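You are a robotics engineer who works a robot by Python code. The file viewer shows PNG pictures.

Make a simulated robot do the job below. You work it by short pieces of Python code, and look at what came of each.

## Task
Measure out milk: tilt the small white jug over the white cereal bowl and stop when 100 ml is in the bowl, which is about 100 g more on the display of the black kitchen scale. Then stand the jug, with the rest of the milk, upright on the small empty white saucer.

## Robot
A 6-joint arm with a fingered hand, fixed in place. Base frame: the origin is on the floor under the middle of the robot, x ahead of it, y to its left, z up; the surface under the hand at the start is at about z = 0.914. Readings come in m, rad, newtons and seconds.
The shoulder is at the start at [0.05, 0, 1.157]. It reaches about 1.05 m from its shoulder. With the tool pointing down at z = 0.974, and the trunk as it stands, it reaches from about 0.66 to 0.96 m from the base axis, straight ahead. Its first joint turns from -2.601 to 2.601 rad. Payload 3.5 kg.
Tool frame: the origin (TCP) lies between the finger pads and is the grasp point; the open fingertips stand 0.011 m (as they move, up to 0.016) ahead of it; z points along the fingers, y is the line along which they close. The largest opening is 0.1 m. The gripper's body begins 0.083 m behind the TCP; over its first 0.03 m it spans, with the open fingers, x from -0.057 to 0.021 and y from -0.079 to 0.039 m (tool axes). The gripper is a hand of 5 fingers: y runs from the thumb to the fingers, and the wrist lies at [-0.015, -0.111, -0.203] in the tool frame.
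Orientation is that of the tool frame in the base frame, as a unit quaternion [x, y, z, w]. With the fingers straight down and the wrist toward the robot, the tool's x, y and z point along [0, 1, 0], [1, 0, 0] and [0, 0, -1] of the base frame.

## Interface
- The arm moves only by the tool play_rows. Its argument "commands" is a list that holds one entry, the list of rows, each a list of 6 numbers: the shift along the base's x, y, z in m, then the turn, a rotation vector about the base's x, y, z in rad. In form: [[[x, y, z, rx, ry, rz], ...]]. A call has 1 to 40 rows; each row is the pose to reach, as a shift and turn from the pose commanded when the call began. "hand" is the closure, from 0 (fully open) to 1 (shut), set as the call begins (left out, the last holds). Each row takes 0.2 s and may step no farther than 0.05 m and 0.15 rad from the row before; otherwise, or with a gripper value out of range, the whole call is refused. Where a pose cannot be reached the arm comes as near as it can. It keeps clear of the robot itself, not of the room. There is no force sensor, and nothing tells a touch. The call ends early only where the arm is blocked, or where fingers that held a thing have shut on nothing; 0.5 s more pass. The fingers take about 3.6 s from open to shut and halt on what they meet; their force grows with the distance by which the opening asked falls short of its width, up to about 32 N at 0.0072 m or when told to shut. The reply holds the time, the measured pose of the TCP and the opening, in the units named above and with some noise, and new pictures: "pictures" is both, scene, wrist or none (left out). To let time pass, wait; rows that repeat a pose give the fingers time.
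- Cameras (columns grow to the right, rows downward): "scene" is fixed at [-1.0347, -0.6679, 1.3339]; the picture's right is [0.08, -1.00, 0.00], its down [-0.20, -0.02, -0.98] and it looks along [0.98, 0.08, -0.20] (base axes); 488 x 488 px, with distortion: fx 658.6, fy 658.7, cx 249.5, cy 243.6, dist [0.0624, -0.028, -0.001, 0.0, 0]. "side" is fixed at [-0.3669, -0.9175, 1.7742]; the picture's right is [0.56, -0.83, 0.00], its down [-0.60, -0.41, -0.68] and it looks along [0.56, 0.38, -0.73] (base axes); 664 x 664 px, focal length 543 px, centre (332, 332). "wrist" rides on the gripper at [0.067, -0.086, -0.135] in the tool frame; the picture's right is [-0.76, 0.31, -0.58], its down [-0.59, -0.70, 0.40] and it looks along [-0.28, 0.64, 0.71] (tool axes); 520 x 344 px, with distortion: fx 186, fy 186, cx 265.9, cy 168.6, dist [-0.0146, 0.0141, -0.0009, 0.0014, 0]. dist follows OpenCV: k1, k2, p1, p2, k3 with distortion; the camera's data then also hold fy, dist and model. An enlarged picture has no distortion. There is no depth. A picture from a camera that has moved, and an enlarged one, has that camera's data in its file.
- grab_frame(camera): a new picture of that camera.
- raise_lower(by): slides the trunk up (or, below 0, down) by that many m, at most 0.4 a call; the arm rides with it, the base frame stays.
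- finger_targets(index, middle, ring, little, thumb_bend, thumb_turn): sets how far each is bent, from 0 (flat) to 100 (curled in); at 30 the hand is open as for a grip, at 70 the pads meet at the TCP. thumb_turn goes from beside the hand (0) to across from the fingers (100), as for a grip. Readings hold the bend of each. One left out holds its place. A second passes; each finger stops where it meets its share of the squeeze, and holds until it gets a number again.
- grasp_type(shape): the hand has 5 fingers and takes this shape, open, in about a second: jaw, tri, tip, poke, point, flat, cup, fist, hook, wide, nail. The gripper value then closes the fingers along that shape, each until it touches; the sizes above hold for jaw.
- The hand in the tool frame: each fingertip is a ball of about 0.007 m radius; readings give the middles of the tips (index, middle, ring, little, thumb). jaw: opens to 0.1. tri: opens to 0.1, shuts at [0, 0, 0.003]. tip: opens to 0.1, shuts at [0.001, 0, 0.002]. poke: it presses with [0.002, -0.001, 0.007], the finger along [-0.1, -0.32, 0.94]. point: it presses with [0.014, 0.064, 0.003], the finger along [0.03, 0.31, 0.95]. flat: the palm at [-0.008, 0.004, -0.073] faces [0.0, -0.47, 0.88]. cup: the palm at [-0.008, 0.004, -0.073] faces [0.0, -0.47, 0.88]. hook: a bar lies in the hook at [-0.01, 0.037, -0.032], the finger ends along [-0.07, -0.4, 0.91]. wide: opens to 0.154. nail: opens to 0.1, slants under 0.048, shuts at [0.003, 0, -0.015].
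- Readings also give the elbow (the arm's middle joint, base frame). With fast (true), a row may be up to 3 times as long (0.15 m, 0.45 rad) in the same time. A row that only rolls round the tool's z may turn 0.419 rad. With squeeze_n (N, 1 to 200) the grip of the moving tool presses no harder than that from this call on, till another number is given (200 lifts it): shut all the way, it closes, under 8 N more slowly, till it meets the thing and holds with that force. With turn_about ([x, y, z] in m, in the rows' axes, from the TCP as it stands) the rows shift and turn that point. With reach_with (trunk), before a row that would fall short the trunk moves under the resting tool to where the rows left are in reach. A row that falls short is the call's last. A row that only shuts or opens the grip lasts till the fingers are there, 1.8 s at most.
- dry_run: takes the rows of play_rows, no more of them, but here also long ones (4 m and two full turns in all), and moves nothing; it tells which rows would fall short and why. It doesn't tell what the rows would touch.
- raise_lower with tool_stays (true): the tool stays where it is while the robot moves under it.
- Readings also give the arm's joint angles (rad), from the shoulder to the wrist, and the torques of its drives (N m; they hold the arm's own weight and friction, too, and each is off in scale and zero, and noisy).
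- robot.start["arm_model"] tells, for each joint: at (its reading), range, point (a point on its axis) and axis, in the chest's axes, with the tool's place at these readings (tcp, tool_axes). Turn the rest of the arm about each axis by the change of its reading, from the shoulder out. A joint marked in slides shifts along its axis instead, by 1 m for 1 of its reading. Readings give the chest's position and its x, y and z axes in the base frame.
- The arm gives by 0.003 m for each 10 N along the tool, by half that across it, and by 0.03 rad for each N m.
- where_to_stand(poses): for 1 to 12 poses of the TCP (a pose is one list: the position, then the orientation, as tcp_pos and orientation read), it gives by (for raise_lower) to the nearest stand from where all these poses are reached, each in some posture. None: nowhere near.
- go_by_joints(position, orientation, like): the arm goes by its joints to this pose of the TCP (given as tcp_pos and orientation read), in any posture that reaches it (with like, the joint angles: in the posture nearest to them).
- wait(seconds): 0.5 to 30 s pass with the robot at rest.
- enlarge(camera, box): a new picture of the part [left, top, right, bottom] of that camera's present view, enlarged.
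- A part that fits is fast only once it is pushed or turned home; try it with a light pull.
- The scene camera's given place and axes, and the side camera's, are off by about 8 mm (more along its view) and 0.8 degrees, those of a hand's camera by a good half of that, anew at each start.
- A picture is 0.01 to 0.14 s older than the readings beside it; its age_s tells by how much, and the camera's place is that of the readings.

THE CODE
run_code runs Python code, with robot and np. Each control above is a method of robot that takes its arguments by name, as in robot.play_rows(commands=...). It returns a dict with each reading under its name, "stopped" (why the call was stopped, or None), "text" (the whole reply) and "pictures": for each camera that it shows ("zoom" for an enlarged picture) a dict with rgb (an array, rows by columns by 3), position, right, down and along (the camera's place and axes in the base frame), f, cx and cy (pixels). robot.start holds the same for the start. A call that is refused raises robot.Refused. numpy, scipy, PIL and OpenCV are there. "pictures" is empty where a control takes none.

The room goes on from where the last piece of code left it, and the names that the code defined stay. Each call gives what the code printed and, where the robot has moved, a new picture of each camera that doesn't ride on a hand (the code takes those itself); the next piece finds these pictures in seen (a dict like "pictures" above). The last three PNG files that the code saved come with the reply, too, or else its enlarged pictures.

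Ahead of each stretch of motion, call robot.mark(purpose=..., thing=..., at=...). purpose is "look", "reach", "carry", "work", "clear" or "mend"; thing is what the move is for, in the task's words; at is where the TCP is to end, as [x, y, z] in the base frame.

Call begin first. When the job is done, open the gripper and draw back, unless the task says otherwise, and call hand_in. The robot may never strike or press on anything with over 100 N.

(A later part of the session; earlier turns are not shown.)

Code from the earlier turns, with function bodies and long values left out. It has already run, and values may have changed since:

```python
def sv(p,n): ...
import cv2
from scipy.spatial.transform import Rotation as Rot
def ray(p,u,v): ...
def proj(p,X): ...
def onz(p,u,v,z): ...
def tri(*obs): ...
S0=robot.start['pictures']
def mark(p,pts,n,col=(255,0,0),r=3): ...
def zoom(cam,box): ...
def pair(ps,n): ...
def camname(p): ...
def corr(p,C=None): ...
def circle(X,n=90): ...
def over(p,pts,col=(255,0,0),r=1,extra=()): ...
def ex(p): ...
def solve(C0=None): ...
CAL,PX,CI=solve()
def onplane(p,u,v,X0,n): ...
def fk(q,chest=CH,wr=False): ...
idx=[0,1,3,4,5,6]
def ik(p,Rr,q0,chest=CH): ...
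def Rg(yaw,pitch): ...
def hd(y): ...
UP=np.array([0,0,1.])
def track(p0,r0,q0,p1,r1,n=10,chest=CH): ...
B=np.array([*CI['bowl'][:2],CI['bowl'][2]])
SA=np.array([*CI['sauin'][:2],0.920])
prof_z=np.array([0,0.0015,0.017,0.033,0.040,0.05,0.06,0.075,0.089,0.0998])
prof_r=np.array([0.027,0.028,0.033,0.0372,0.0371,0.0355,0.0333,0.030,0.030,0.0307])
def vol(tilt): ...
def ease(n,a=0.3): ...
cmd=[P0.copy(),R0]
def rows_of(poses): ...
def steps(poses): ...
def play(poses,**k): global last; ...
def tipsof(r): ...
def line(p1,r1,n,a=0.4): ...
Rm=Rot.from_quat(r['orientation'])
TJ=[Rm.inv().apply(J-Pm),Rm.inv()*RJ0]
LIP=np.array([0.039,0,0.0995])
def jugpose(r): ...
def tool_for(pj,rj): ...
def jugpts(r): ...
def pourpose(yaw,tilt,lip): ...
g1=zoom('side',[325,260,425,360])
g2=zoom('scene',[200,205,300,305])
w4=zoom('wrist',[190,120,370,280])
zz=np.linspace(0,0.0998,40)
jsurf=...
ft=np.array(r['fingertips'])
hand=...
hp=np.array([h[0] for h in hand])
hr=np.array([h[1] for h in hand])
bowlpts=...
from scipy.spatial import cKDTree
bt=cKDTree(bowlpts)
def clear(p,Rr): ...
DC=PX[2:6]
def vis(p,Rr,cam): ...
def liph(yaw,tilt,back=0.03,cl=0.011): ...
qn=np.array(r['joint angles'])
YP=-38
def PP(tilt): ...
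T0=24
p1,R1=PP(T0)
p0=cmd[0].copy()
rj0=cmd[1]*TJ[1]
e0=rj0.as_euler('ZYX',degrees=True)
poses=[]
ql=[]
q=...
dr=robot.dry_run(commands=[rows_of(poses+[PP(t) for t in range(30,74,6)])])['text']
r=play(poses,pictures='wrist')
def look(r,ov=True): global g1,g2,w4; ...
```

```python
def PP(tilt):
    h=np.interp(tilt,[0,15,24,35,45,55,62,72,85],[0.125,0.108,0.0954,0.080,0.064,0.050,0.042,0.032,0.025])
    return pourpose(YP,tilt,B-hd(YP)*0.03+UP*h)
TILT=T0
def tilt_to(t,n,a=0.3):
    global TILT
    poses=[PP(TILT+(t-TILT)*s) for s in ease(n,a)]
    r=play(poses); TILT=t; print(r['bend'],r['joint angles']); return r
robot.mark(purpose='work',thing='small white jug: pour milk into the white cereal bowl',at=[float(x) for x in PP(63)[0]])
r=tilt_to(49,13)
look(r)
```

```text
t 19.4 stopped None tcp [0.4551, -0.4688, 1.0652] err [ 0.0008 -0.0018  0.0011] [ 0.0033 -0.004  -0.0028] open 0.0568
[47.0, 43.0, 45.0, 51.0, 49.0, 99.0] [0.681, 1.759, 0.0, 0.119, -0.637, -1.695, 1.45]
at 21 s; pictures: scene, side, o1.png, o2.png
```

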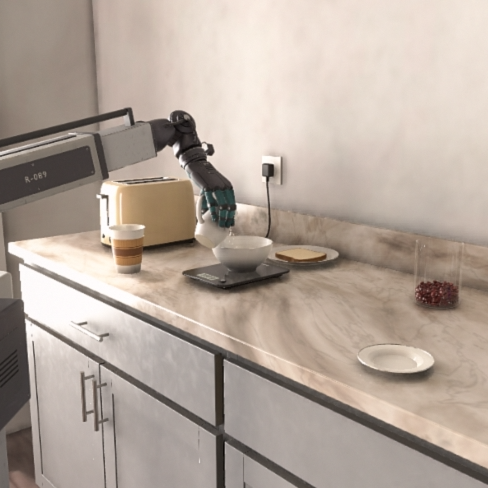

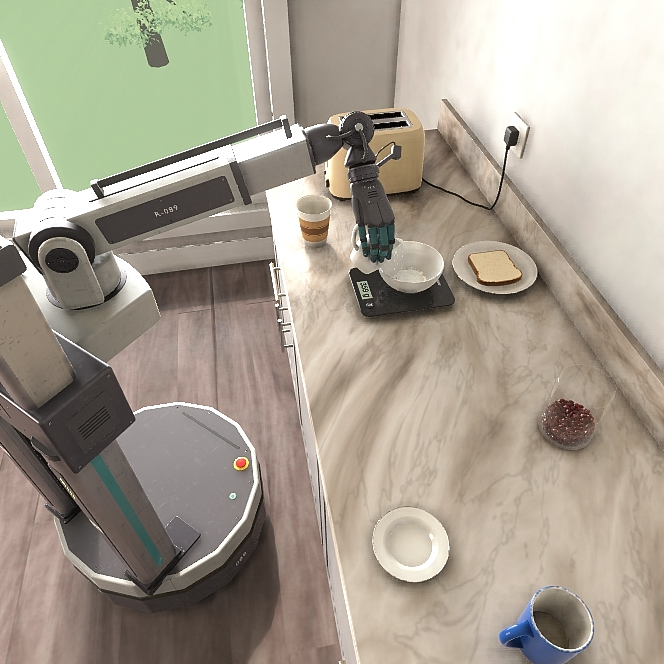

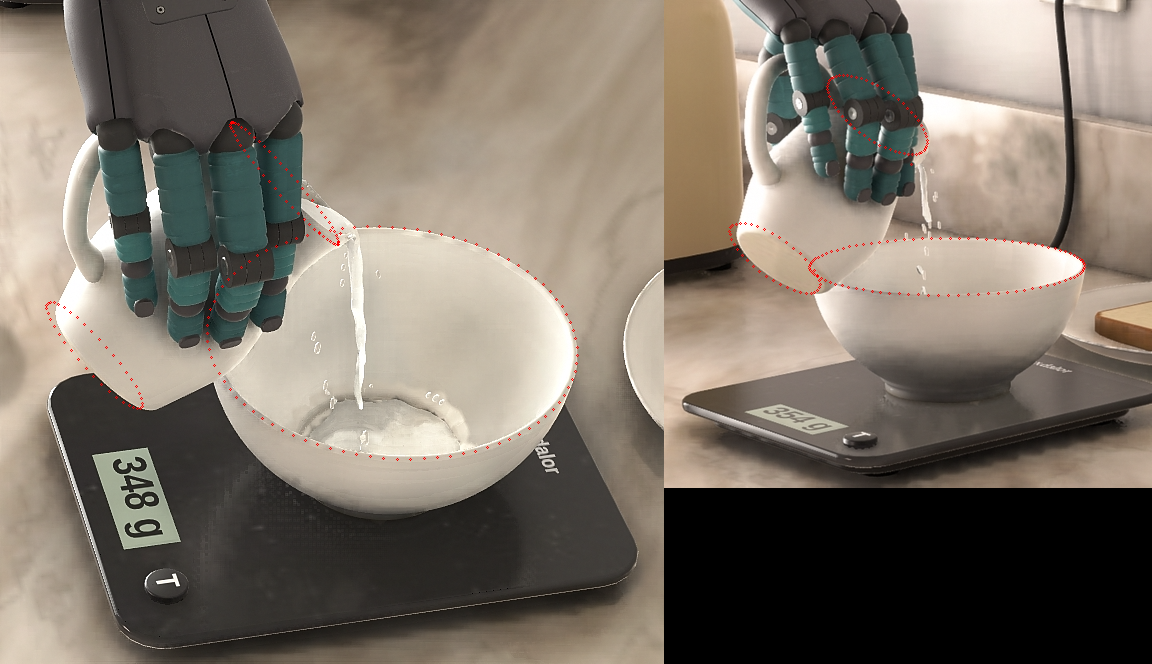

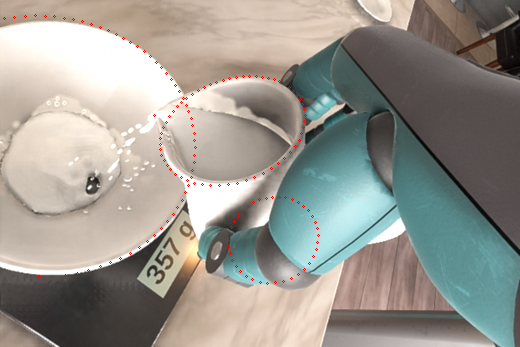

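```python
def disp(n=1,name='disp.png'):
    ims=[]
    for i in range(n):
        rr=robot.enlarge(camera='side',box=[345,225,445,325]); print(rr.get('t'))
        ims.append({'rgb':cv2.resize(np.asarray(rr['pictures']['zoom']['rgb']).astype(np.uint8),(500,500),interpolation=cv2.INTER_AREA)})
    pair(ims,name)
disp(1)
```

```text
None
at 24 s; pictures: disp.png
```

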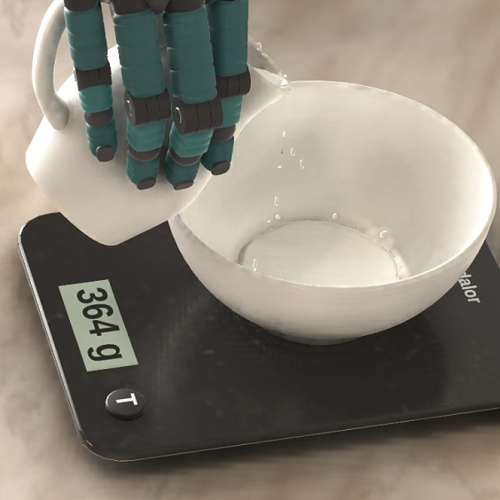

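```python
def PP(tilt):
    h=np.interp(tilt,[0,15,24,35,45,49,55,62,72,85],[0.125,0.108,0.0954,0.080,0.064,0.0584,0.052,0.045,0.036,0.028])
    bk=np.interp(tilt,[49,60],[0.03,0.024])
    return pourpose(YP,tilt,B-hd(YP)*bk+UP*h)
print([np.round(clear(*PP(t))[:2],3) for t in (49,55,59,65)])
r=tilt_to(59,10,0.25)
look(r)
```

```text
[array([0.018, 0.053]), array([0.017, 0.051]), array([0.017, 0.05 ]), array([0.019, 0.049])]
t 29.2 stopped None tcp [0.4625, -0.4722, 1.064] err [ 0.0025 -0.0008  0.0011] [ 0.0015 -0.0039 -0.0041] open 0.0566
[47.0, 44.0, 45.0, 51.0, 49.0, 99.0] [0.679, 1.745, 0.0, 0.161, -0.658, -1.824, 1.354]
at 31 s; pictures: scene, side, o1.png, o2.png
```

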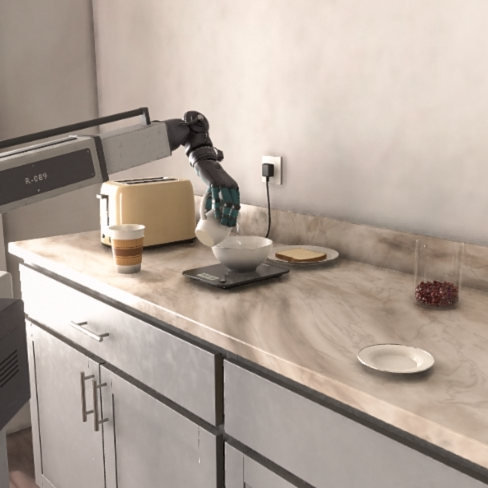

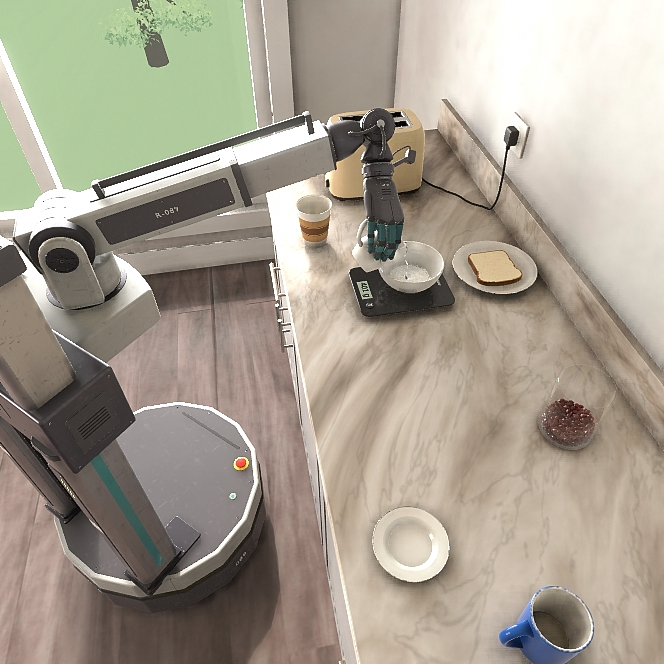

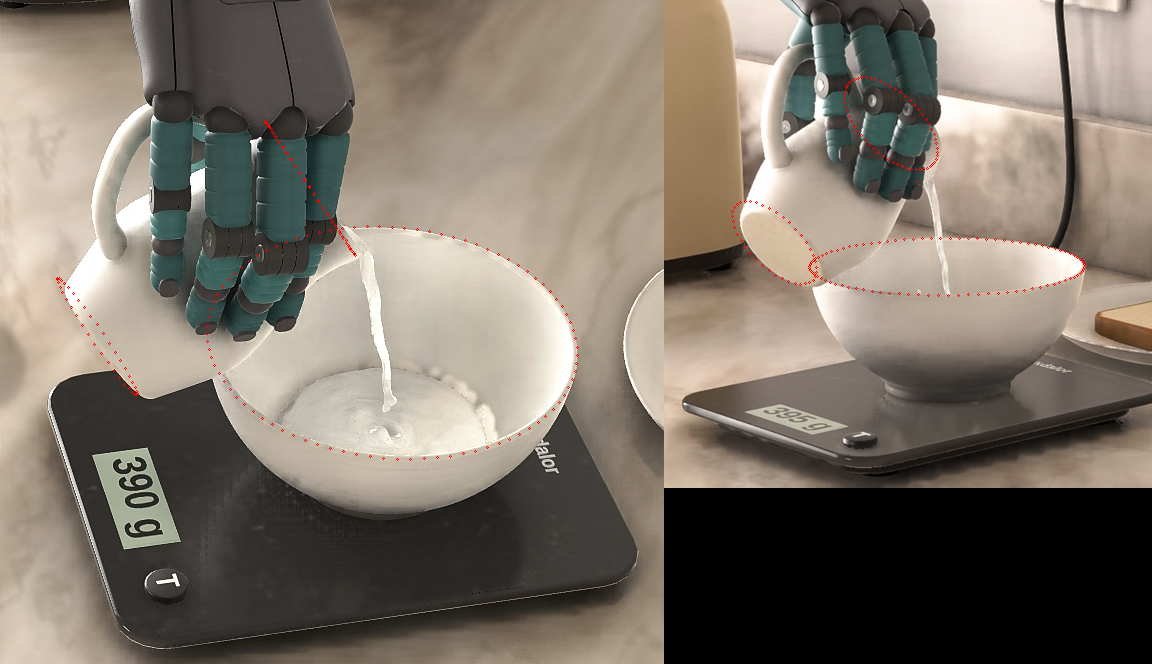

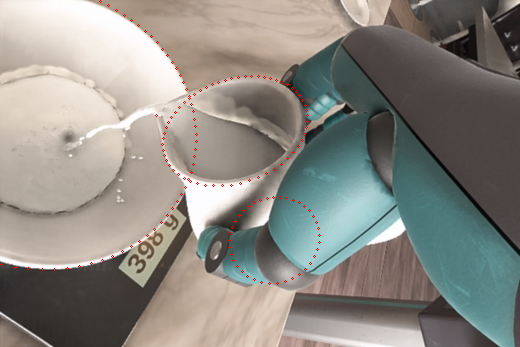

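```python
disp(1)
```

```text
None
at 34 s; pictures: disp.png
```

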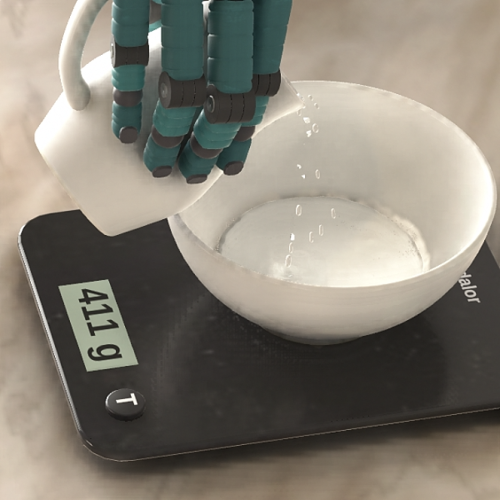

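```python
r=tilt_to(63.2,5,0.3)
disp(1)
```

```text
t 38.1 stopped None tcp [0.4627, -0.4726, 1.0634] err [ 0.0013 -0.0001  0.0008] [ 0.0051  0.0001 -0.002 ] open 0.0566
[47.0, 44.0, 45.0, 51.0, 49.0, 99.0] [0.679, 1.737, 0.0, 0.178, -0.672, -1.878, 1.307]
None
at 39 s; pictures: scene, side, disp.png
```

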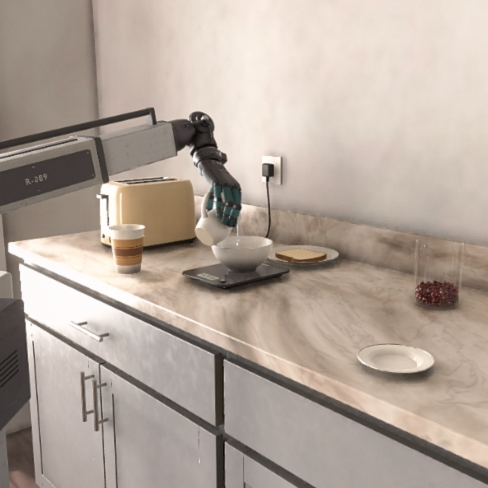

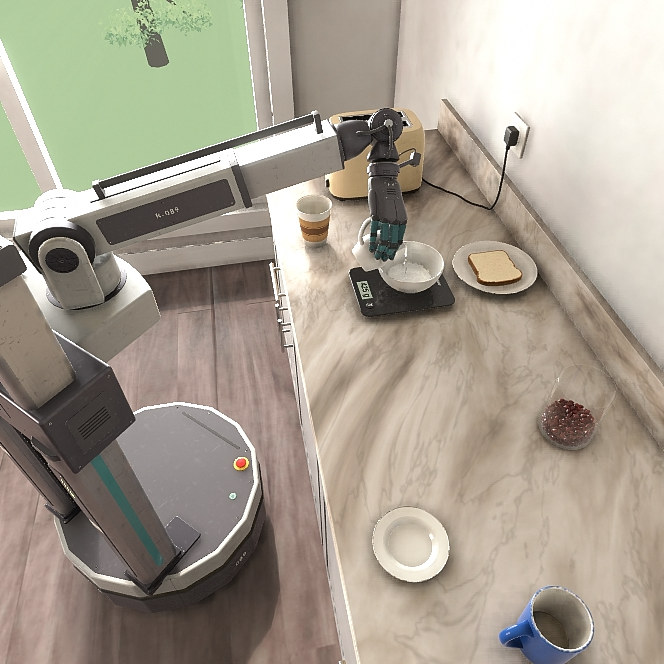

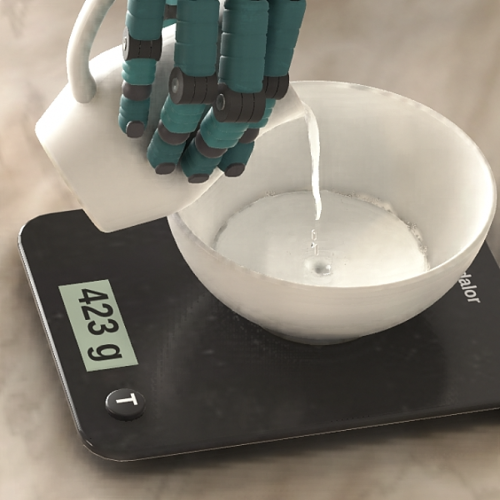

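```python
disp(1)
```

```text
None
at 42 s; pictures: disp.png
```

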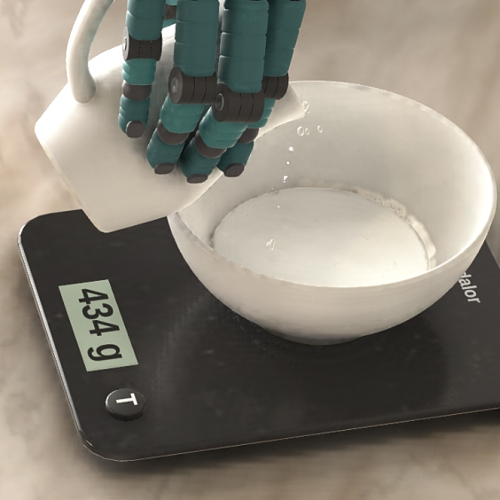

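```python
robot.mark(purpose='work',thing='small white jug: tilt back to stop pouring',at=[float(x) for x in PP(24)[0]+UP*0.008])
poses=[]
for s in ease(10,0.3):
    p,Rr=PP(TILT+(24-TILT)*s); poses.append((p+UP*0.008*s,Rr))
r=play(poses); TILT=24; print(r['bend'],r['joint angles'])
look(r)
```

```text
t 44.6 stopped None tcp [0.4585, -0.4679, 1.0868] err [0.002  0.0008 0.0007] [0.005  0.0003 0.0024] open 0.0565
[47.0, 43.0, 45.0, 51.0, 49.0, 100.0] [0.682, 1.777, 0.0, 0.038, -0.641, -1.36, 1.693]
at 45 s; pictures: scene, side, o1.png, o2.png
```

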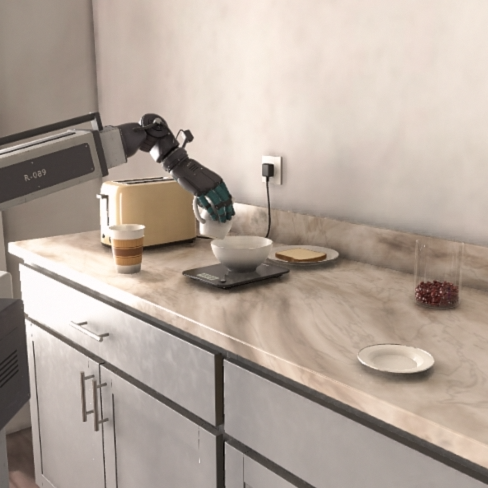

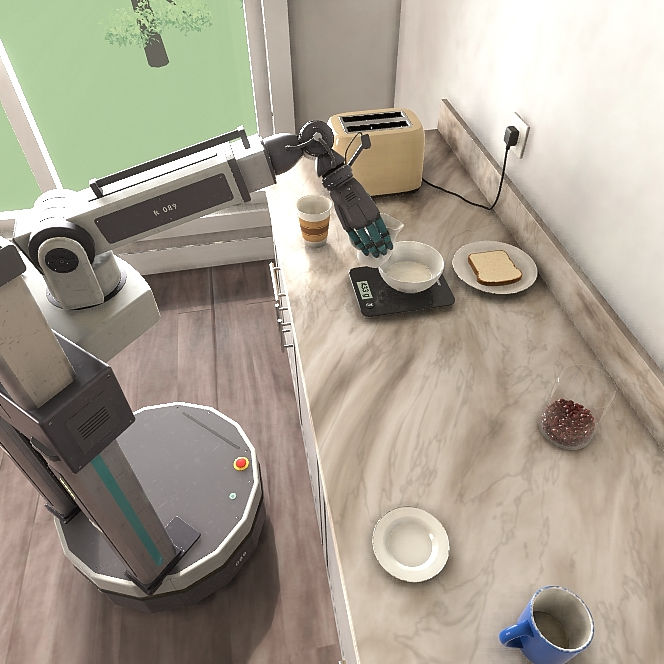

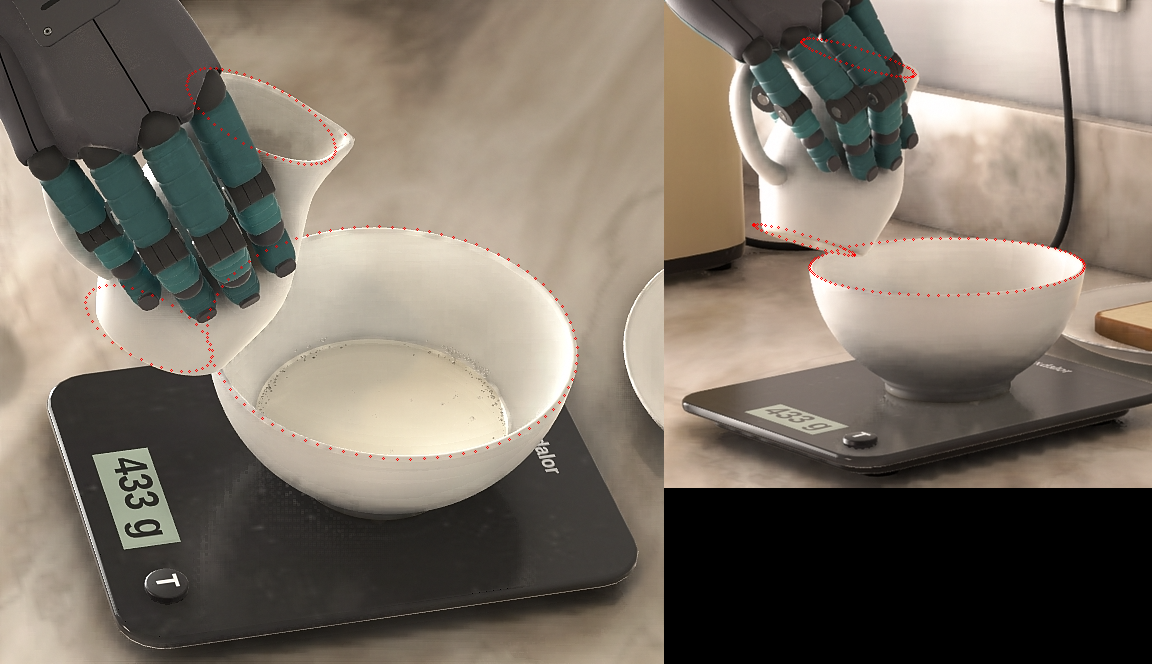

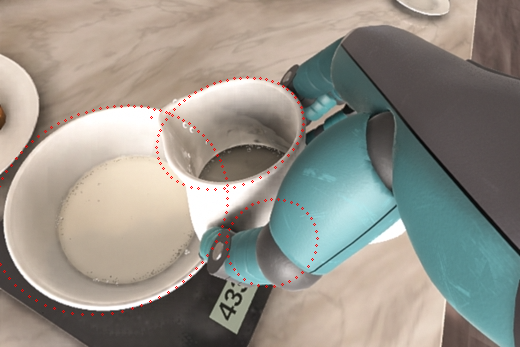

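```python
def adj(drot_deg,dbase):
    TJ[0]=TJ[0]+TJ[1].apply(dbase); TJ[1]=TJ[1]*Rot.from_rotvec(np.radians(drot_deg))
adj([0,-1.5,0],[0.0025,0,0])
print('glass',onz(corr(S0['side']),567,425,0.93))
YS=-92
pS,RS=tool_for(SA,Rot.from_euler('z',YS,degrees=True))
p0=cmd[0].copy(); e0=(cmd[1]*TJ[1]).as_euler('ZYX',degrees=True); p1=pS+UP*0.028
poses=[]
for s in ease(24,0.35):
    rj=Rot.from_euler('ZYX',[e0[0]+(YS-e0[0])*(1-(1-s)**1.3),e0[1]*(1-s)**1.5,e0[2]*(1-s)],degrees=True)
    p=p0+(p1-p0)*s+hd(-60)*0.02*np.sin(np.pi*s); p[2]=p0[2]+(p1[2]-p0[2])*s**3+0.012*np.sin(np.pi*s)
    poses.append((p,rj*TJ[1].inv()))
print(steps(poses)); print(np.array([clear(*x) for x in poses]).T)
q=np.array(r['joint angles']);ql=[]
for x in poses: q,_=ik(*x,q); ql.append(q[3])
print(np.array(ql),q)
dr=robot.dry_run(commands=[rows_of(poses+[(pS,RS)])])['text']; print(dr)
assert 'every row is in reach' in dr and min(min(clear(*x)[:2]) for x in poses)>0.012
robot.mark(purpose='carry',thing='small white jug to the small empty white saucer',at=[float(x) for x in pS])
r=play(poses); print(r['bend'],r['joint angles'])
def look2(r,ov=True):
    global g1,g2,w4
    g1=zoom('side',[350,455,480,585]); g2=zoom('scene',[335,260,455,380]); w4=zoom('wrist',[170,110,370,290])
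    P=np.vstack([jugpts(r),circle(CI['sau']),circle(CI['sauin'],40),tipsof(r)]) if ov else np.array([[0,0,0.]])
    pair([over(g1,P),over(g2,P)],'o1.png'); pair([over(w4,P)],'o2.png')
look2(r)
```

```text
glass [ 0.3405 -0.949   0.93  ]
(np.float64(0.03827569057335457), 0.07813861249197268)
[[0.0176 0.0179 0.0188 0.0211 0.0269 0.039  0.0589 0.0856 0.1161 0.1485 0.1822 0.2166 0.2514 0.2865 0.3222 0.3581 0.3934 0.4257 0.4529 0.4737 0.4876
  0.4953 0.4983 0.4987]
 [0.0725 0.0732 0.0754 0.0773 0.0788 0.0821 0.0903 0.1062 0.1292 0.157  0.1843 0.2139 0.2444 0.2513 0.2606 0.2724 0.2866 0.3018 0.3164 0.3286 0.3375
  0.3427 0.3448 0.3451]
 [1.0176 1.0178 1.0183 1.0192 1.0206 1.0223 1.0241 1.0256 1.0264 1.0264 1.0252 1.0227 1.0189 1.0135 1.0065 0.9978 0.9877 0.9771 0.9671 0.9588 0.9529
  0.9495 0.9482 0.948 ]]
[0.0366 0.0363 0.0356 0.0345 0.0335 0.0333 0.0345 0.0375 0.0424 0.0488 0.0566 0.0657 0.0761 0.0876 0.1004 0.1143 0.1291 0.1434 0.1562 0.1662 0.1731
 0.1769 0.1783 0.1785] [ 1.4921  1.5386  0.      0.1785 -0.9069 -0.9875  2.2743]
every row is in reach
fingertips at the last pose, as now bent (base frame): [[-0.048, -0.822, 0.985], [-0.052, -0.811, 0.972], [-0.05, -0.797, 0.962], [-0.044, -0.778, 0.959], [0.024, -0.82, 0.981]]
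t 50.7 stopped None tcp [-0.0113, -0.8152, 1.0111] err [0.0012 0.0003 0.0004] [ 0.0048 -0.0004  0.0036] open 0.0562
[47.0, 44.0, 45.0, 51.0, 49.0, 99.0] [1.487, 1.539, 0.0, 0.176, -0.906, -0.991, 2.269]
at 51 s; pictures: scene, side, o1.png, o2.png
```

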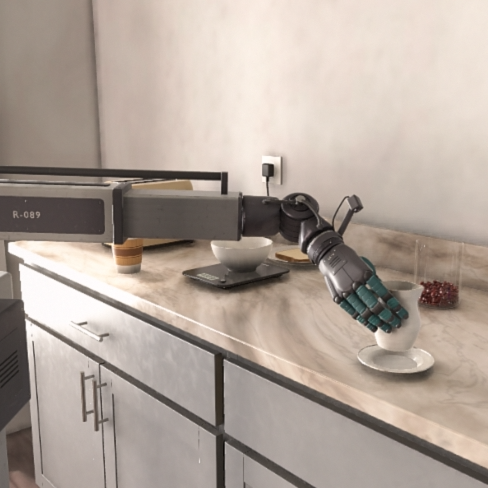

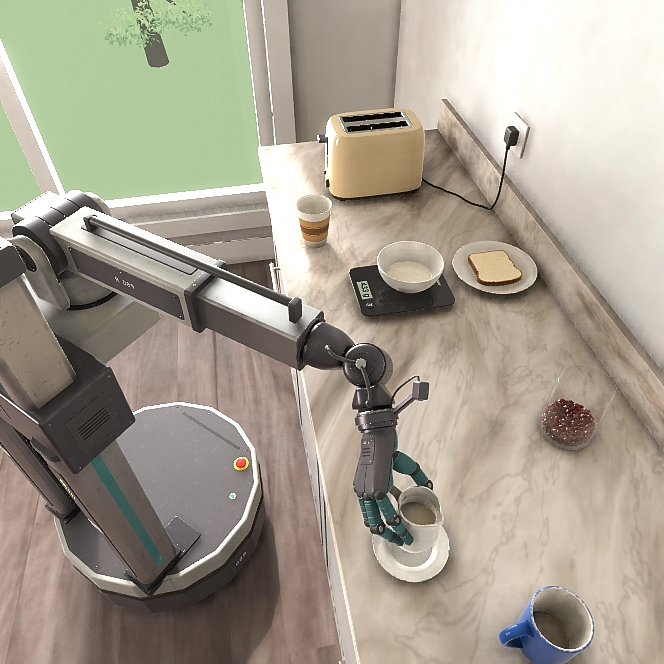

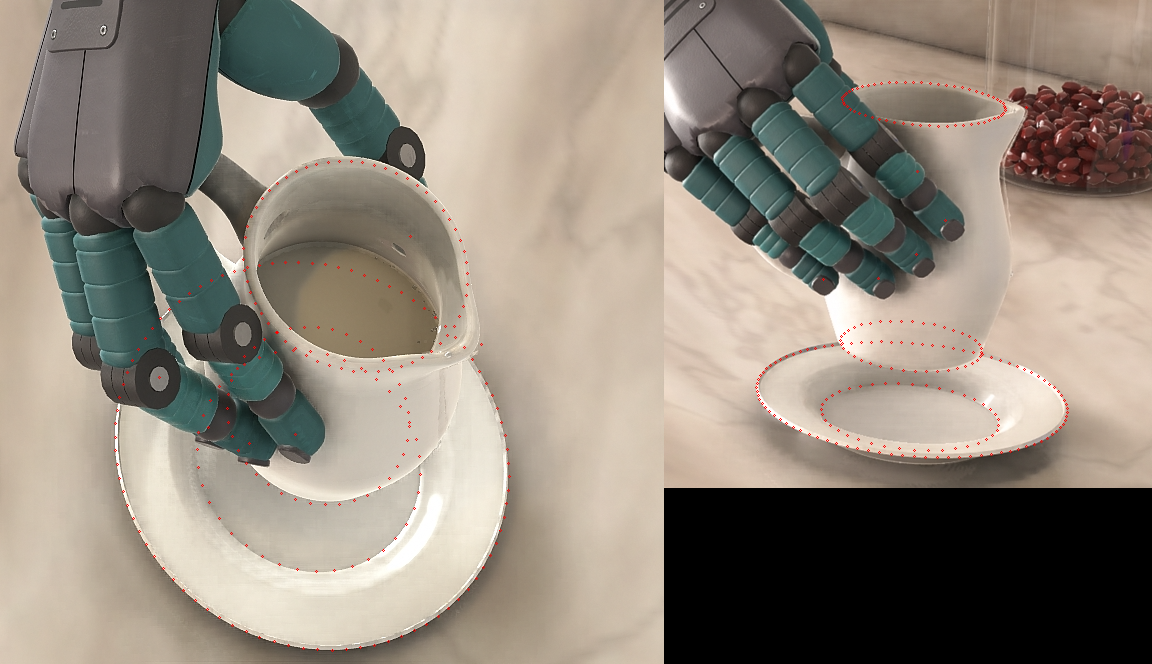

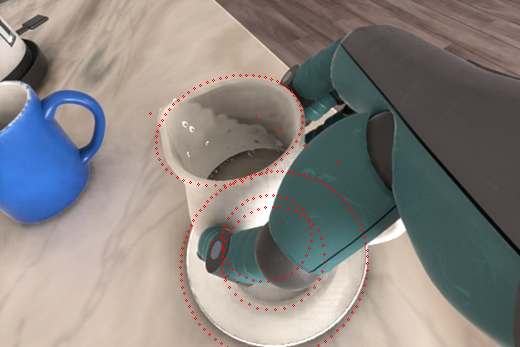

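```python
print(r['joint torques'])
pD=pS+np.array([-0.0012,-0.0005,-0.0012])
r=play(line(pD,RS,6,0.45)); print(r['bend'],r['joint torques'],jugpose(r)[0])
look2(r)
```

```text
[1.48, 21.61, 0.78, -1.82, -1.28, 0.64, 0.01]
t 52.1 stopped None tcp [-0.0131, -0.8161, 0.982] err [ 0.0006 -0.0001  0.0005] [ 0.0048 -0.0004  0.0036] open 0.0562
[47.0, 44.0, 45.0, 51.0, 49.0, 99.0] [1.87, 21.83, 1.04, -2.35, -1.18, 0.55, 0.16] [-0.0125 -0.8166  0.9193]
at 52 s; pictures: scene, side, o1.png, o2.png
```

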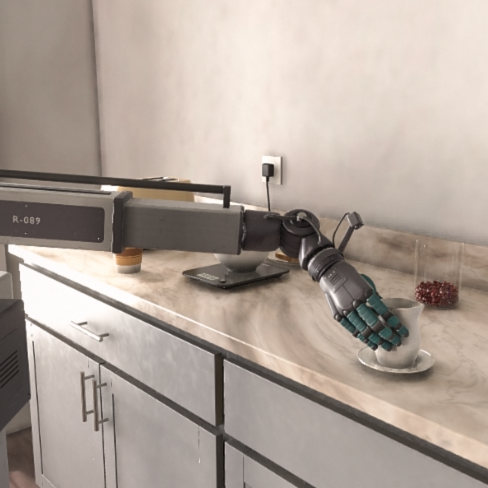

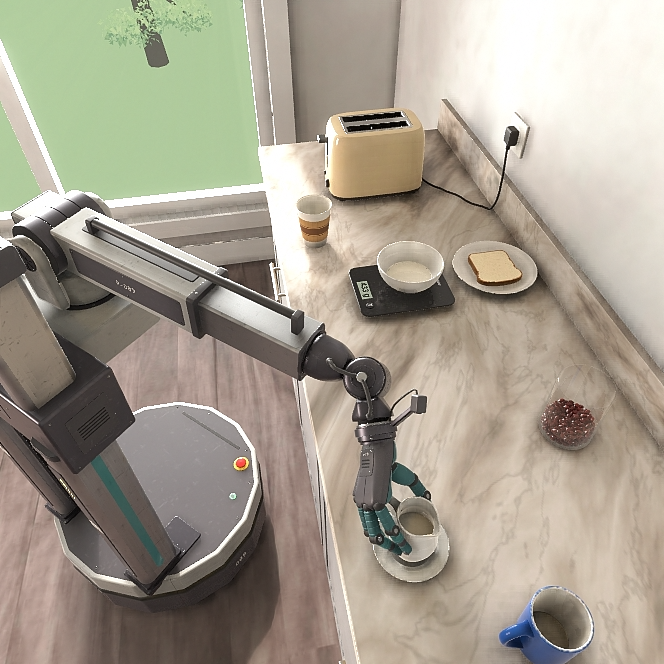

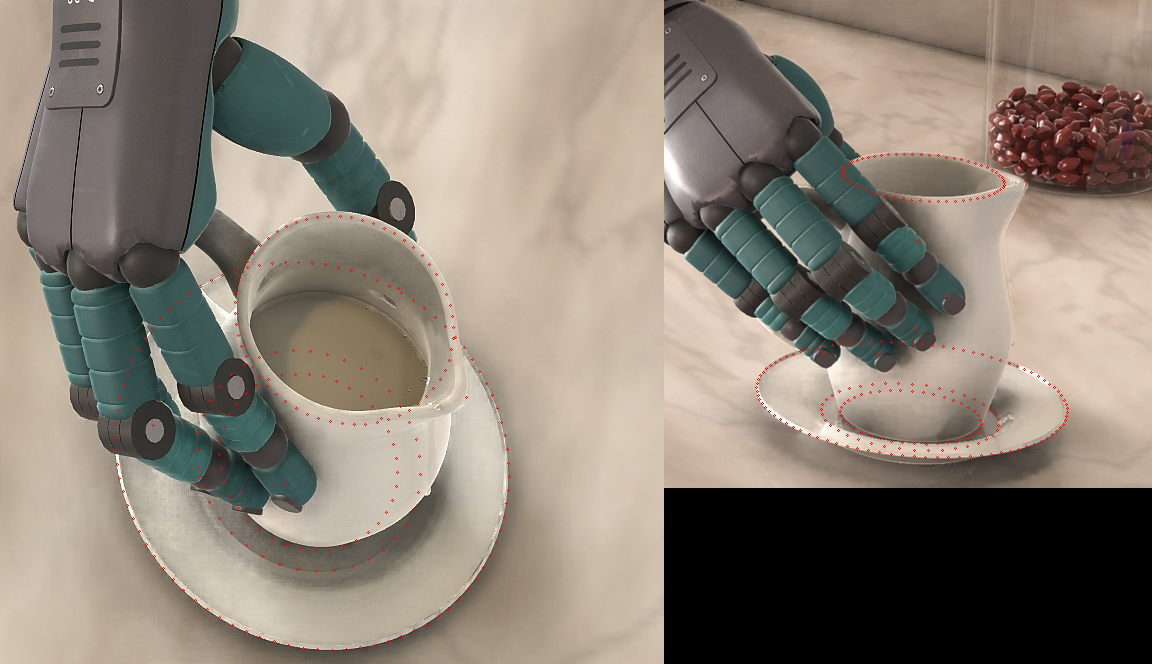

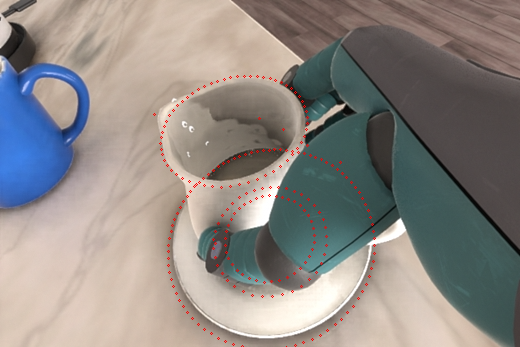

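```python
pD=pD-UP*0.002
r=play(line(pD,RS,2,0.45)); print(r['bend'],r['joint torques'],jugpose(r)[0])
look2(r)
```

```text
t 52.8 stopped None tcp [-0.0144, -0.8161, 0.9803] err [-0.0007 -0.0001  0.0008] [ 0.0048 -0.0004  0.0036] open 0.0561
[47.0, 44.0, 45.0, 51.0, 49.0, 99.0] [1.25, 17.28, 0.87, -2.75, -0.72, 0.24, 0.0] [-0.0138 -0.8166  0.9176]
at 53 s; pictures: scene, side, o1.png, o2.png
```

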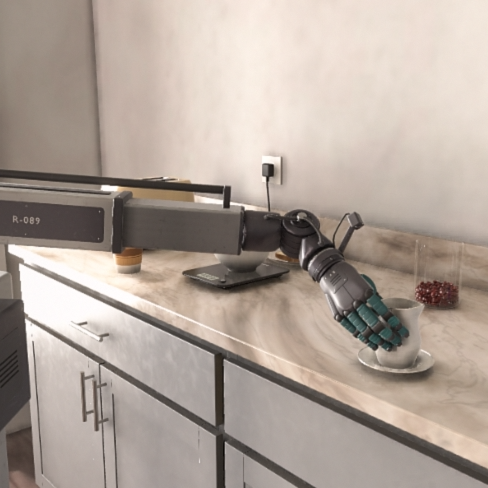

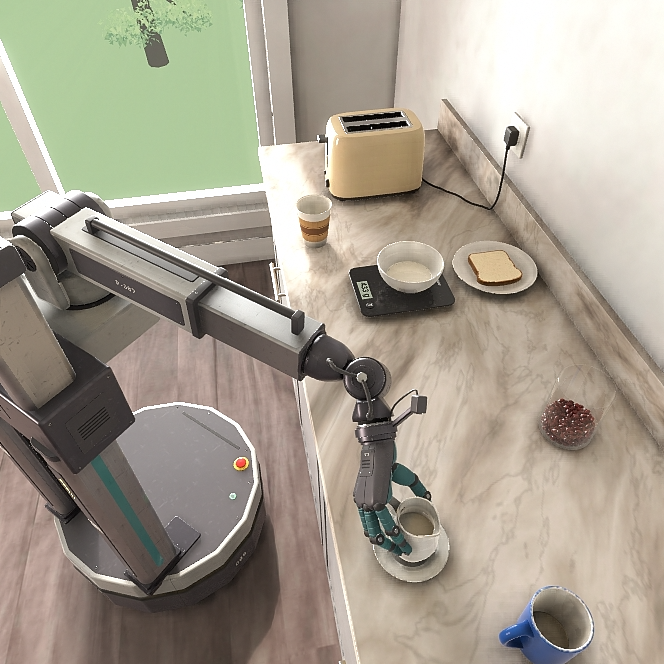

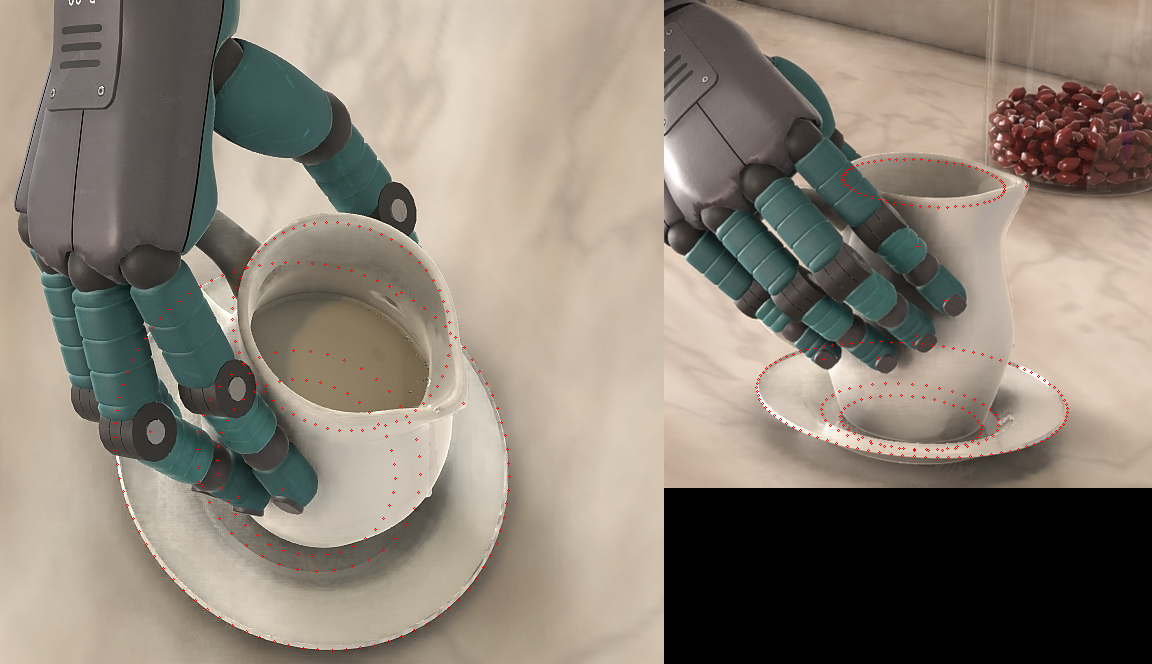

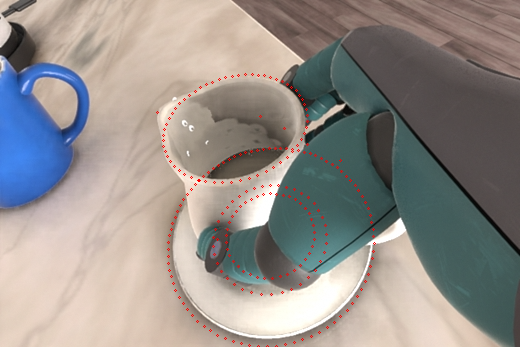

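```python
pE=pD+UP*0.13-hd(YS)*0.07
robot.mark(purpose='clear',thing='small white jug',at=[float(x) for x in pE])
r=play([(pD,RS)],hand=0.0); print(r['bend'])
assert r['opening']>0.092
poses=[(pD+UP*0.13*s-hd(YS)*0.07*s**1.3,RS) for s in ease(8,0.4)]
r=play(poses)
g1=zoom('side',[350,465,480,595]); g2=zoom('scene',[335,265,455,385]); pair([g1,g2],'o1.png')
g3=zoom('side',[325,220,475,370]); g4=zoom('scene',[175,210,295,330]); pair([g3,g4],'o2.png')
```

```text
t 54.3 stopped None tcp [-0.0133, -0.8165, 0.9799] err [ 0.0004 -0.0005  0.0004] [-0.0034  0.0015  0.0043] open 0.0992
[30.0, 30.0, 29.0, 30.0, 28.0, 98.0]
t 56.3 stopped None tcp [-0.0107, -0.7454, 1.1094] err [ 0.0006  0.0007 -0.0001] [-0.0034  0.0015  0.0043] open 0.0998
at 56 s; pictures: scene, side, o1.png, o2.png
```

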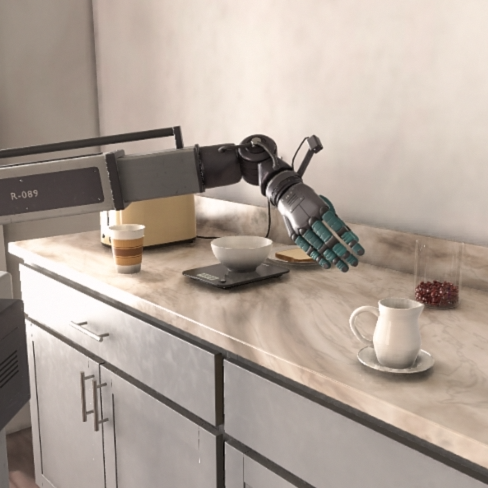

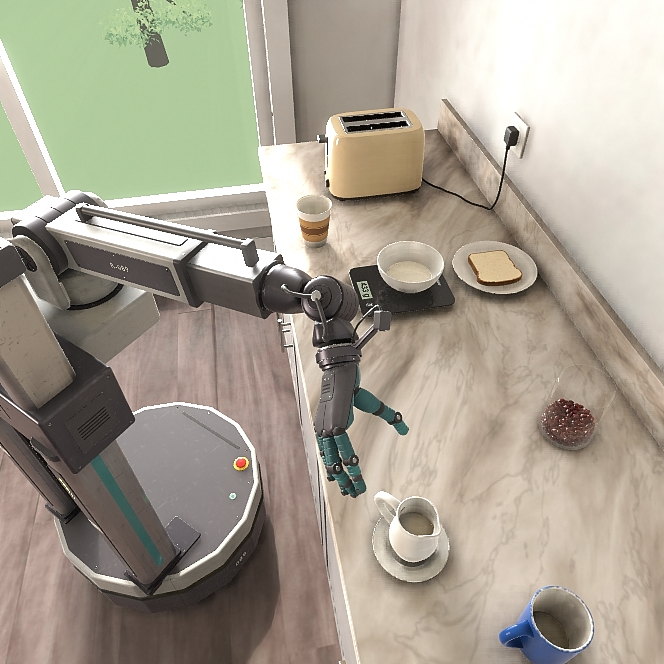

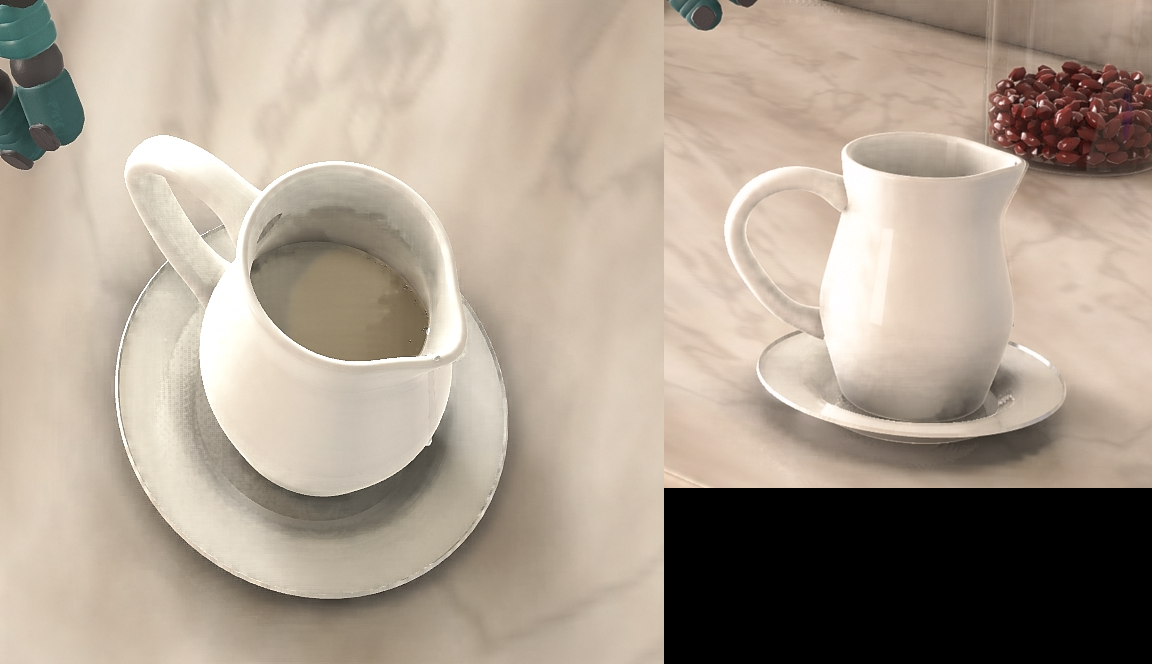

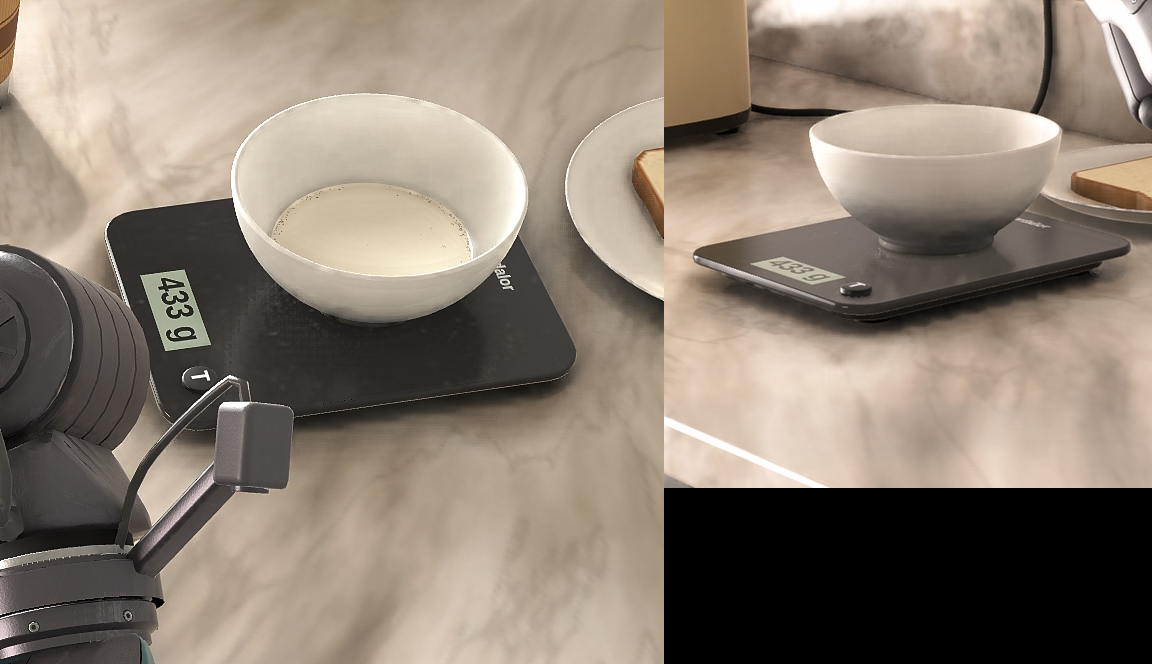

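Request:
hand_in()

```text
Handed in.
```

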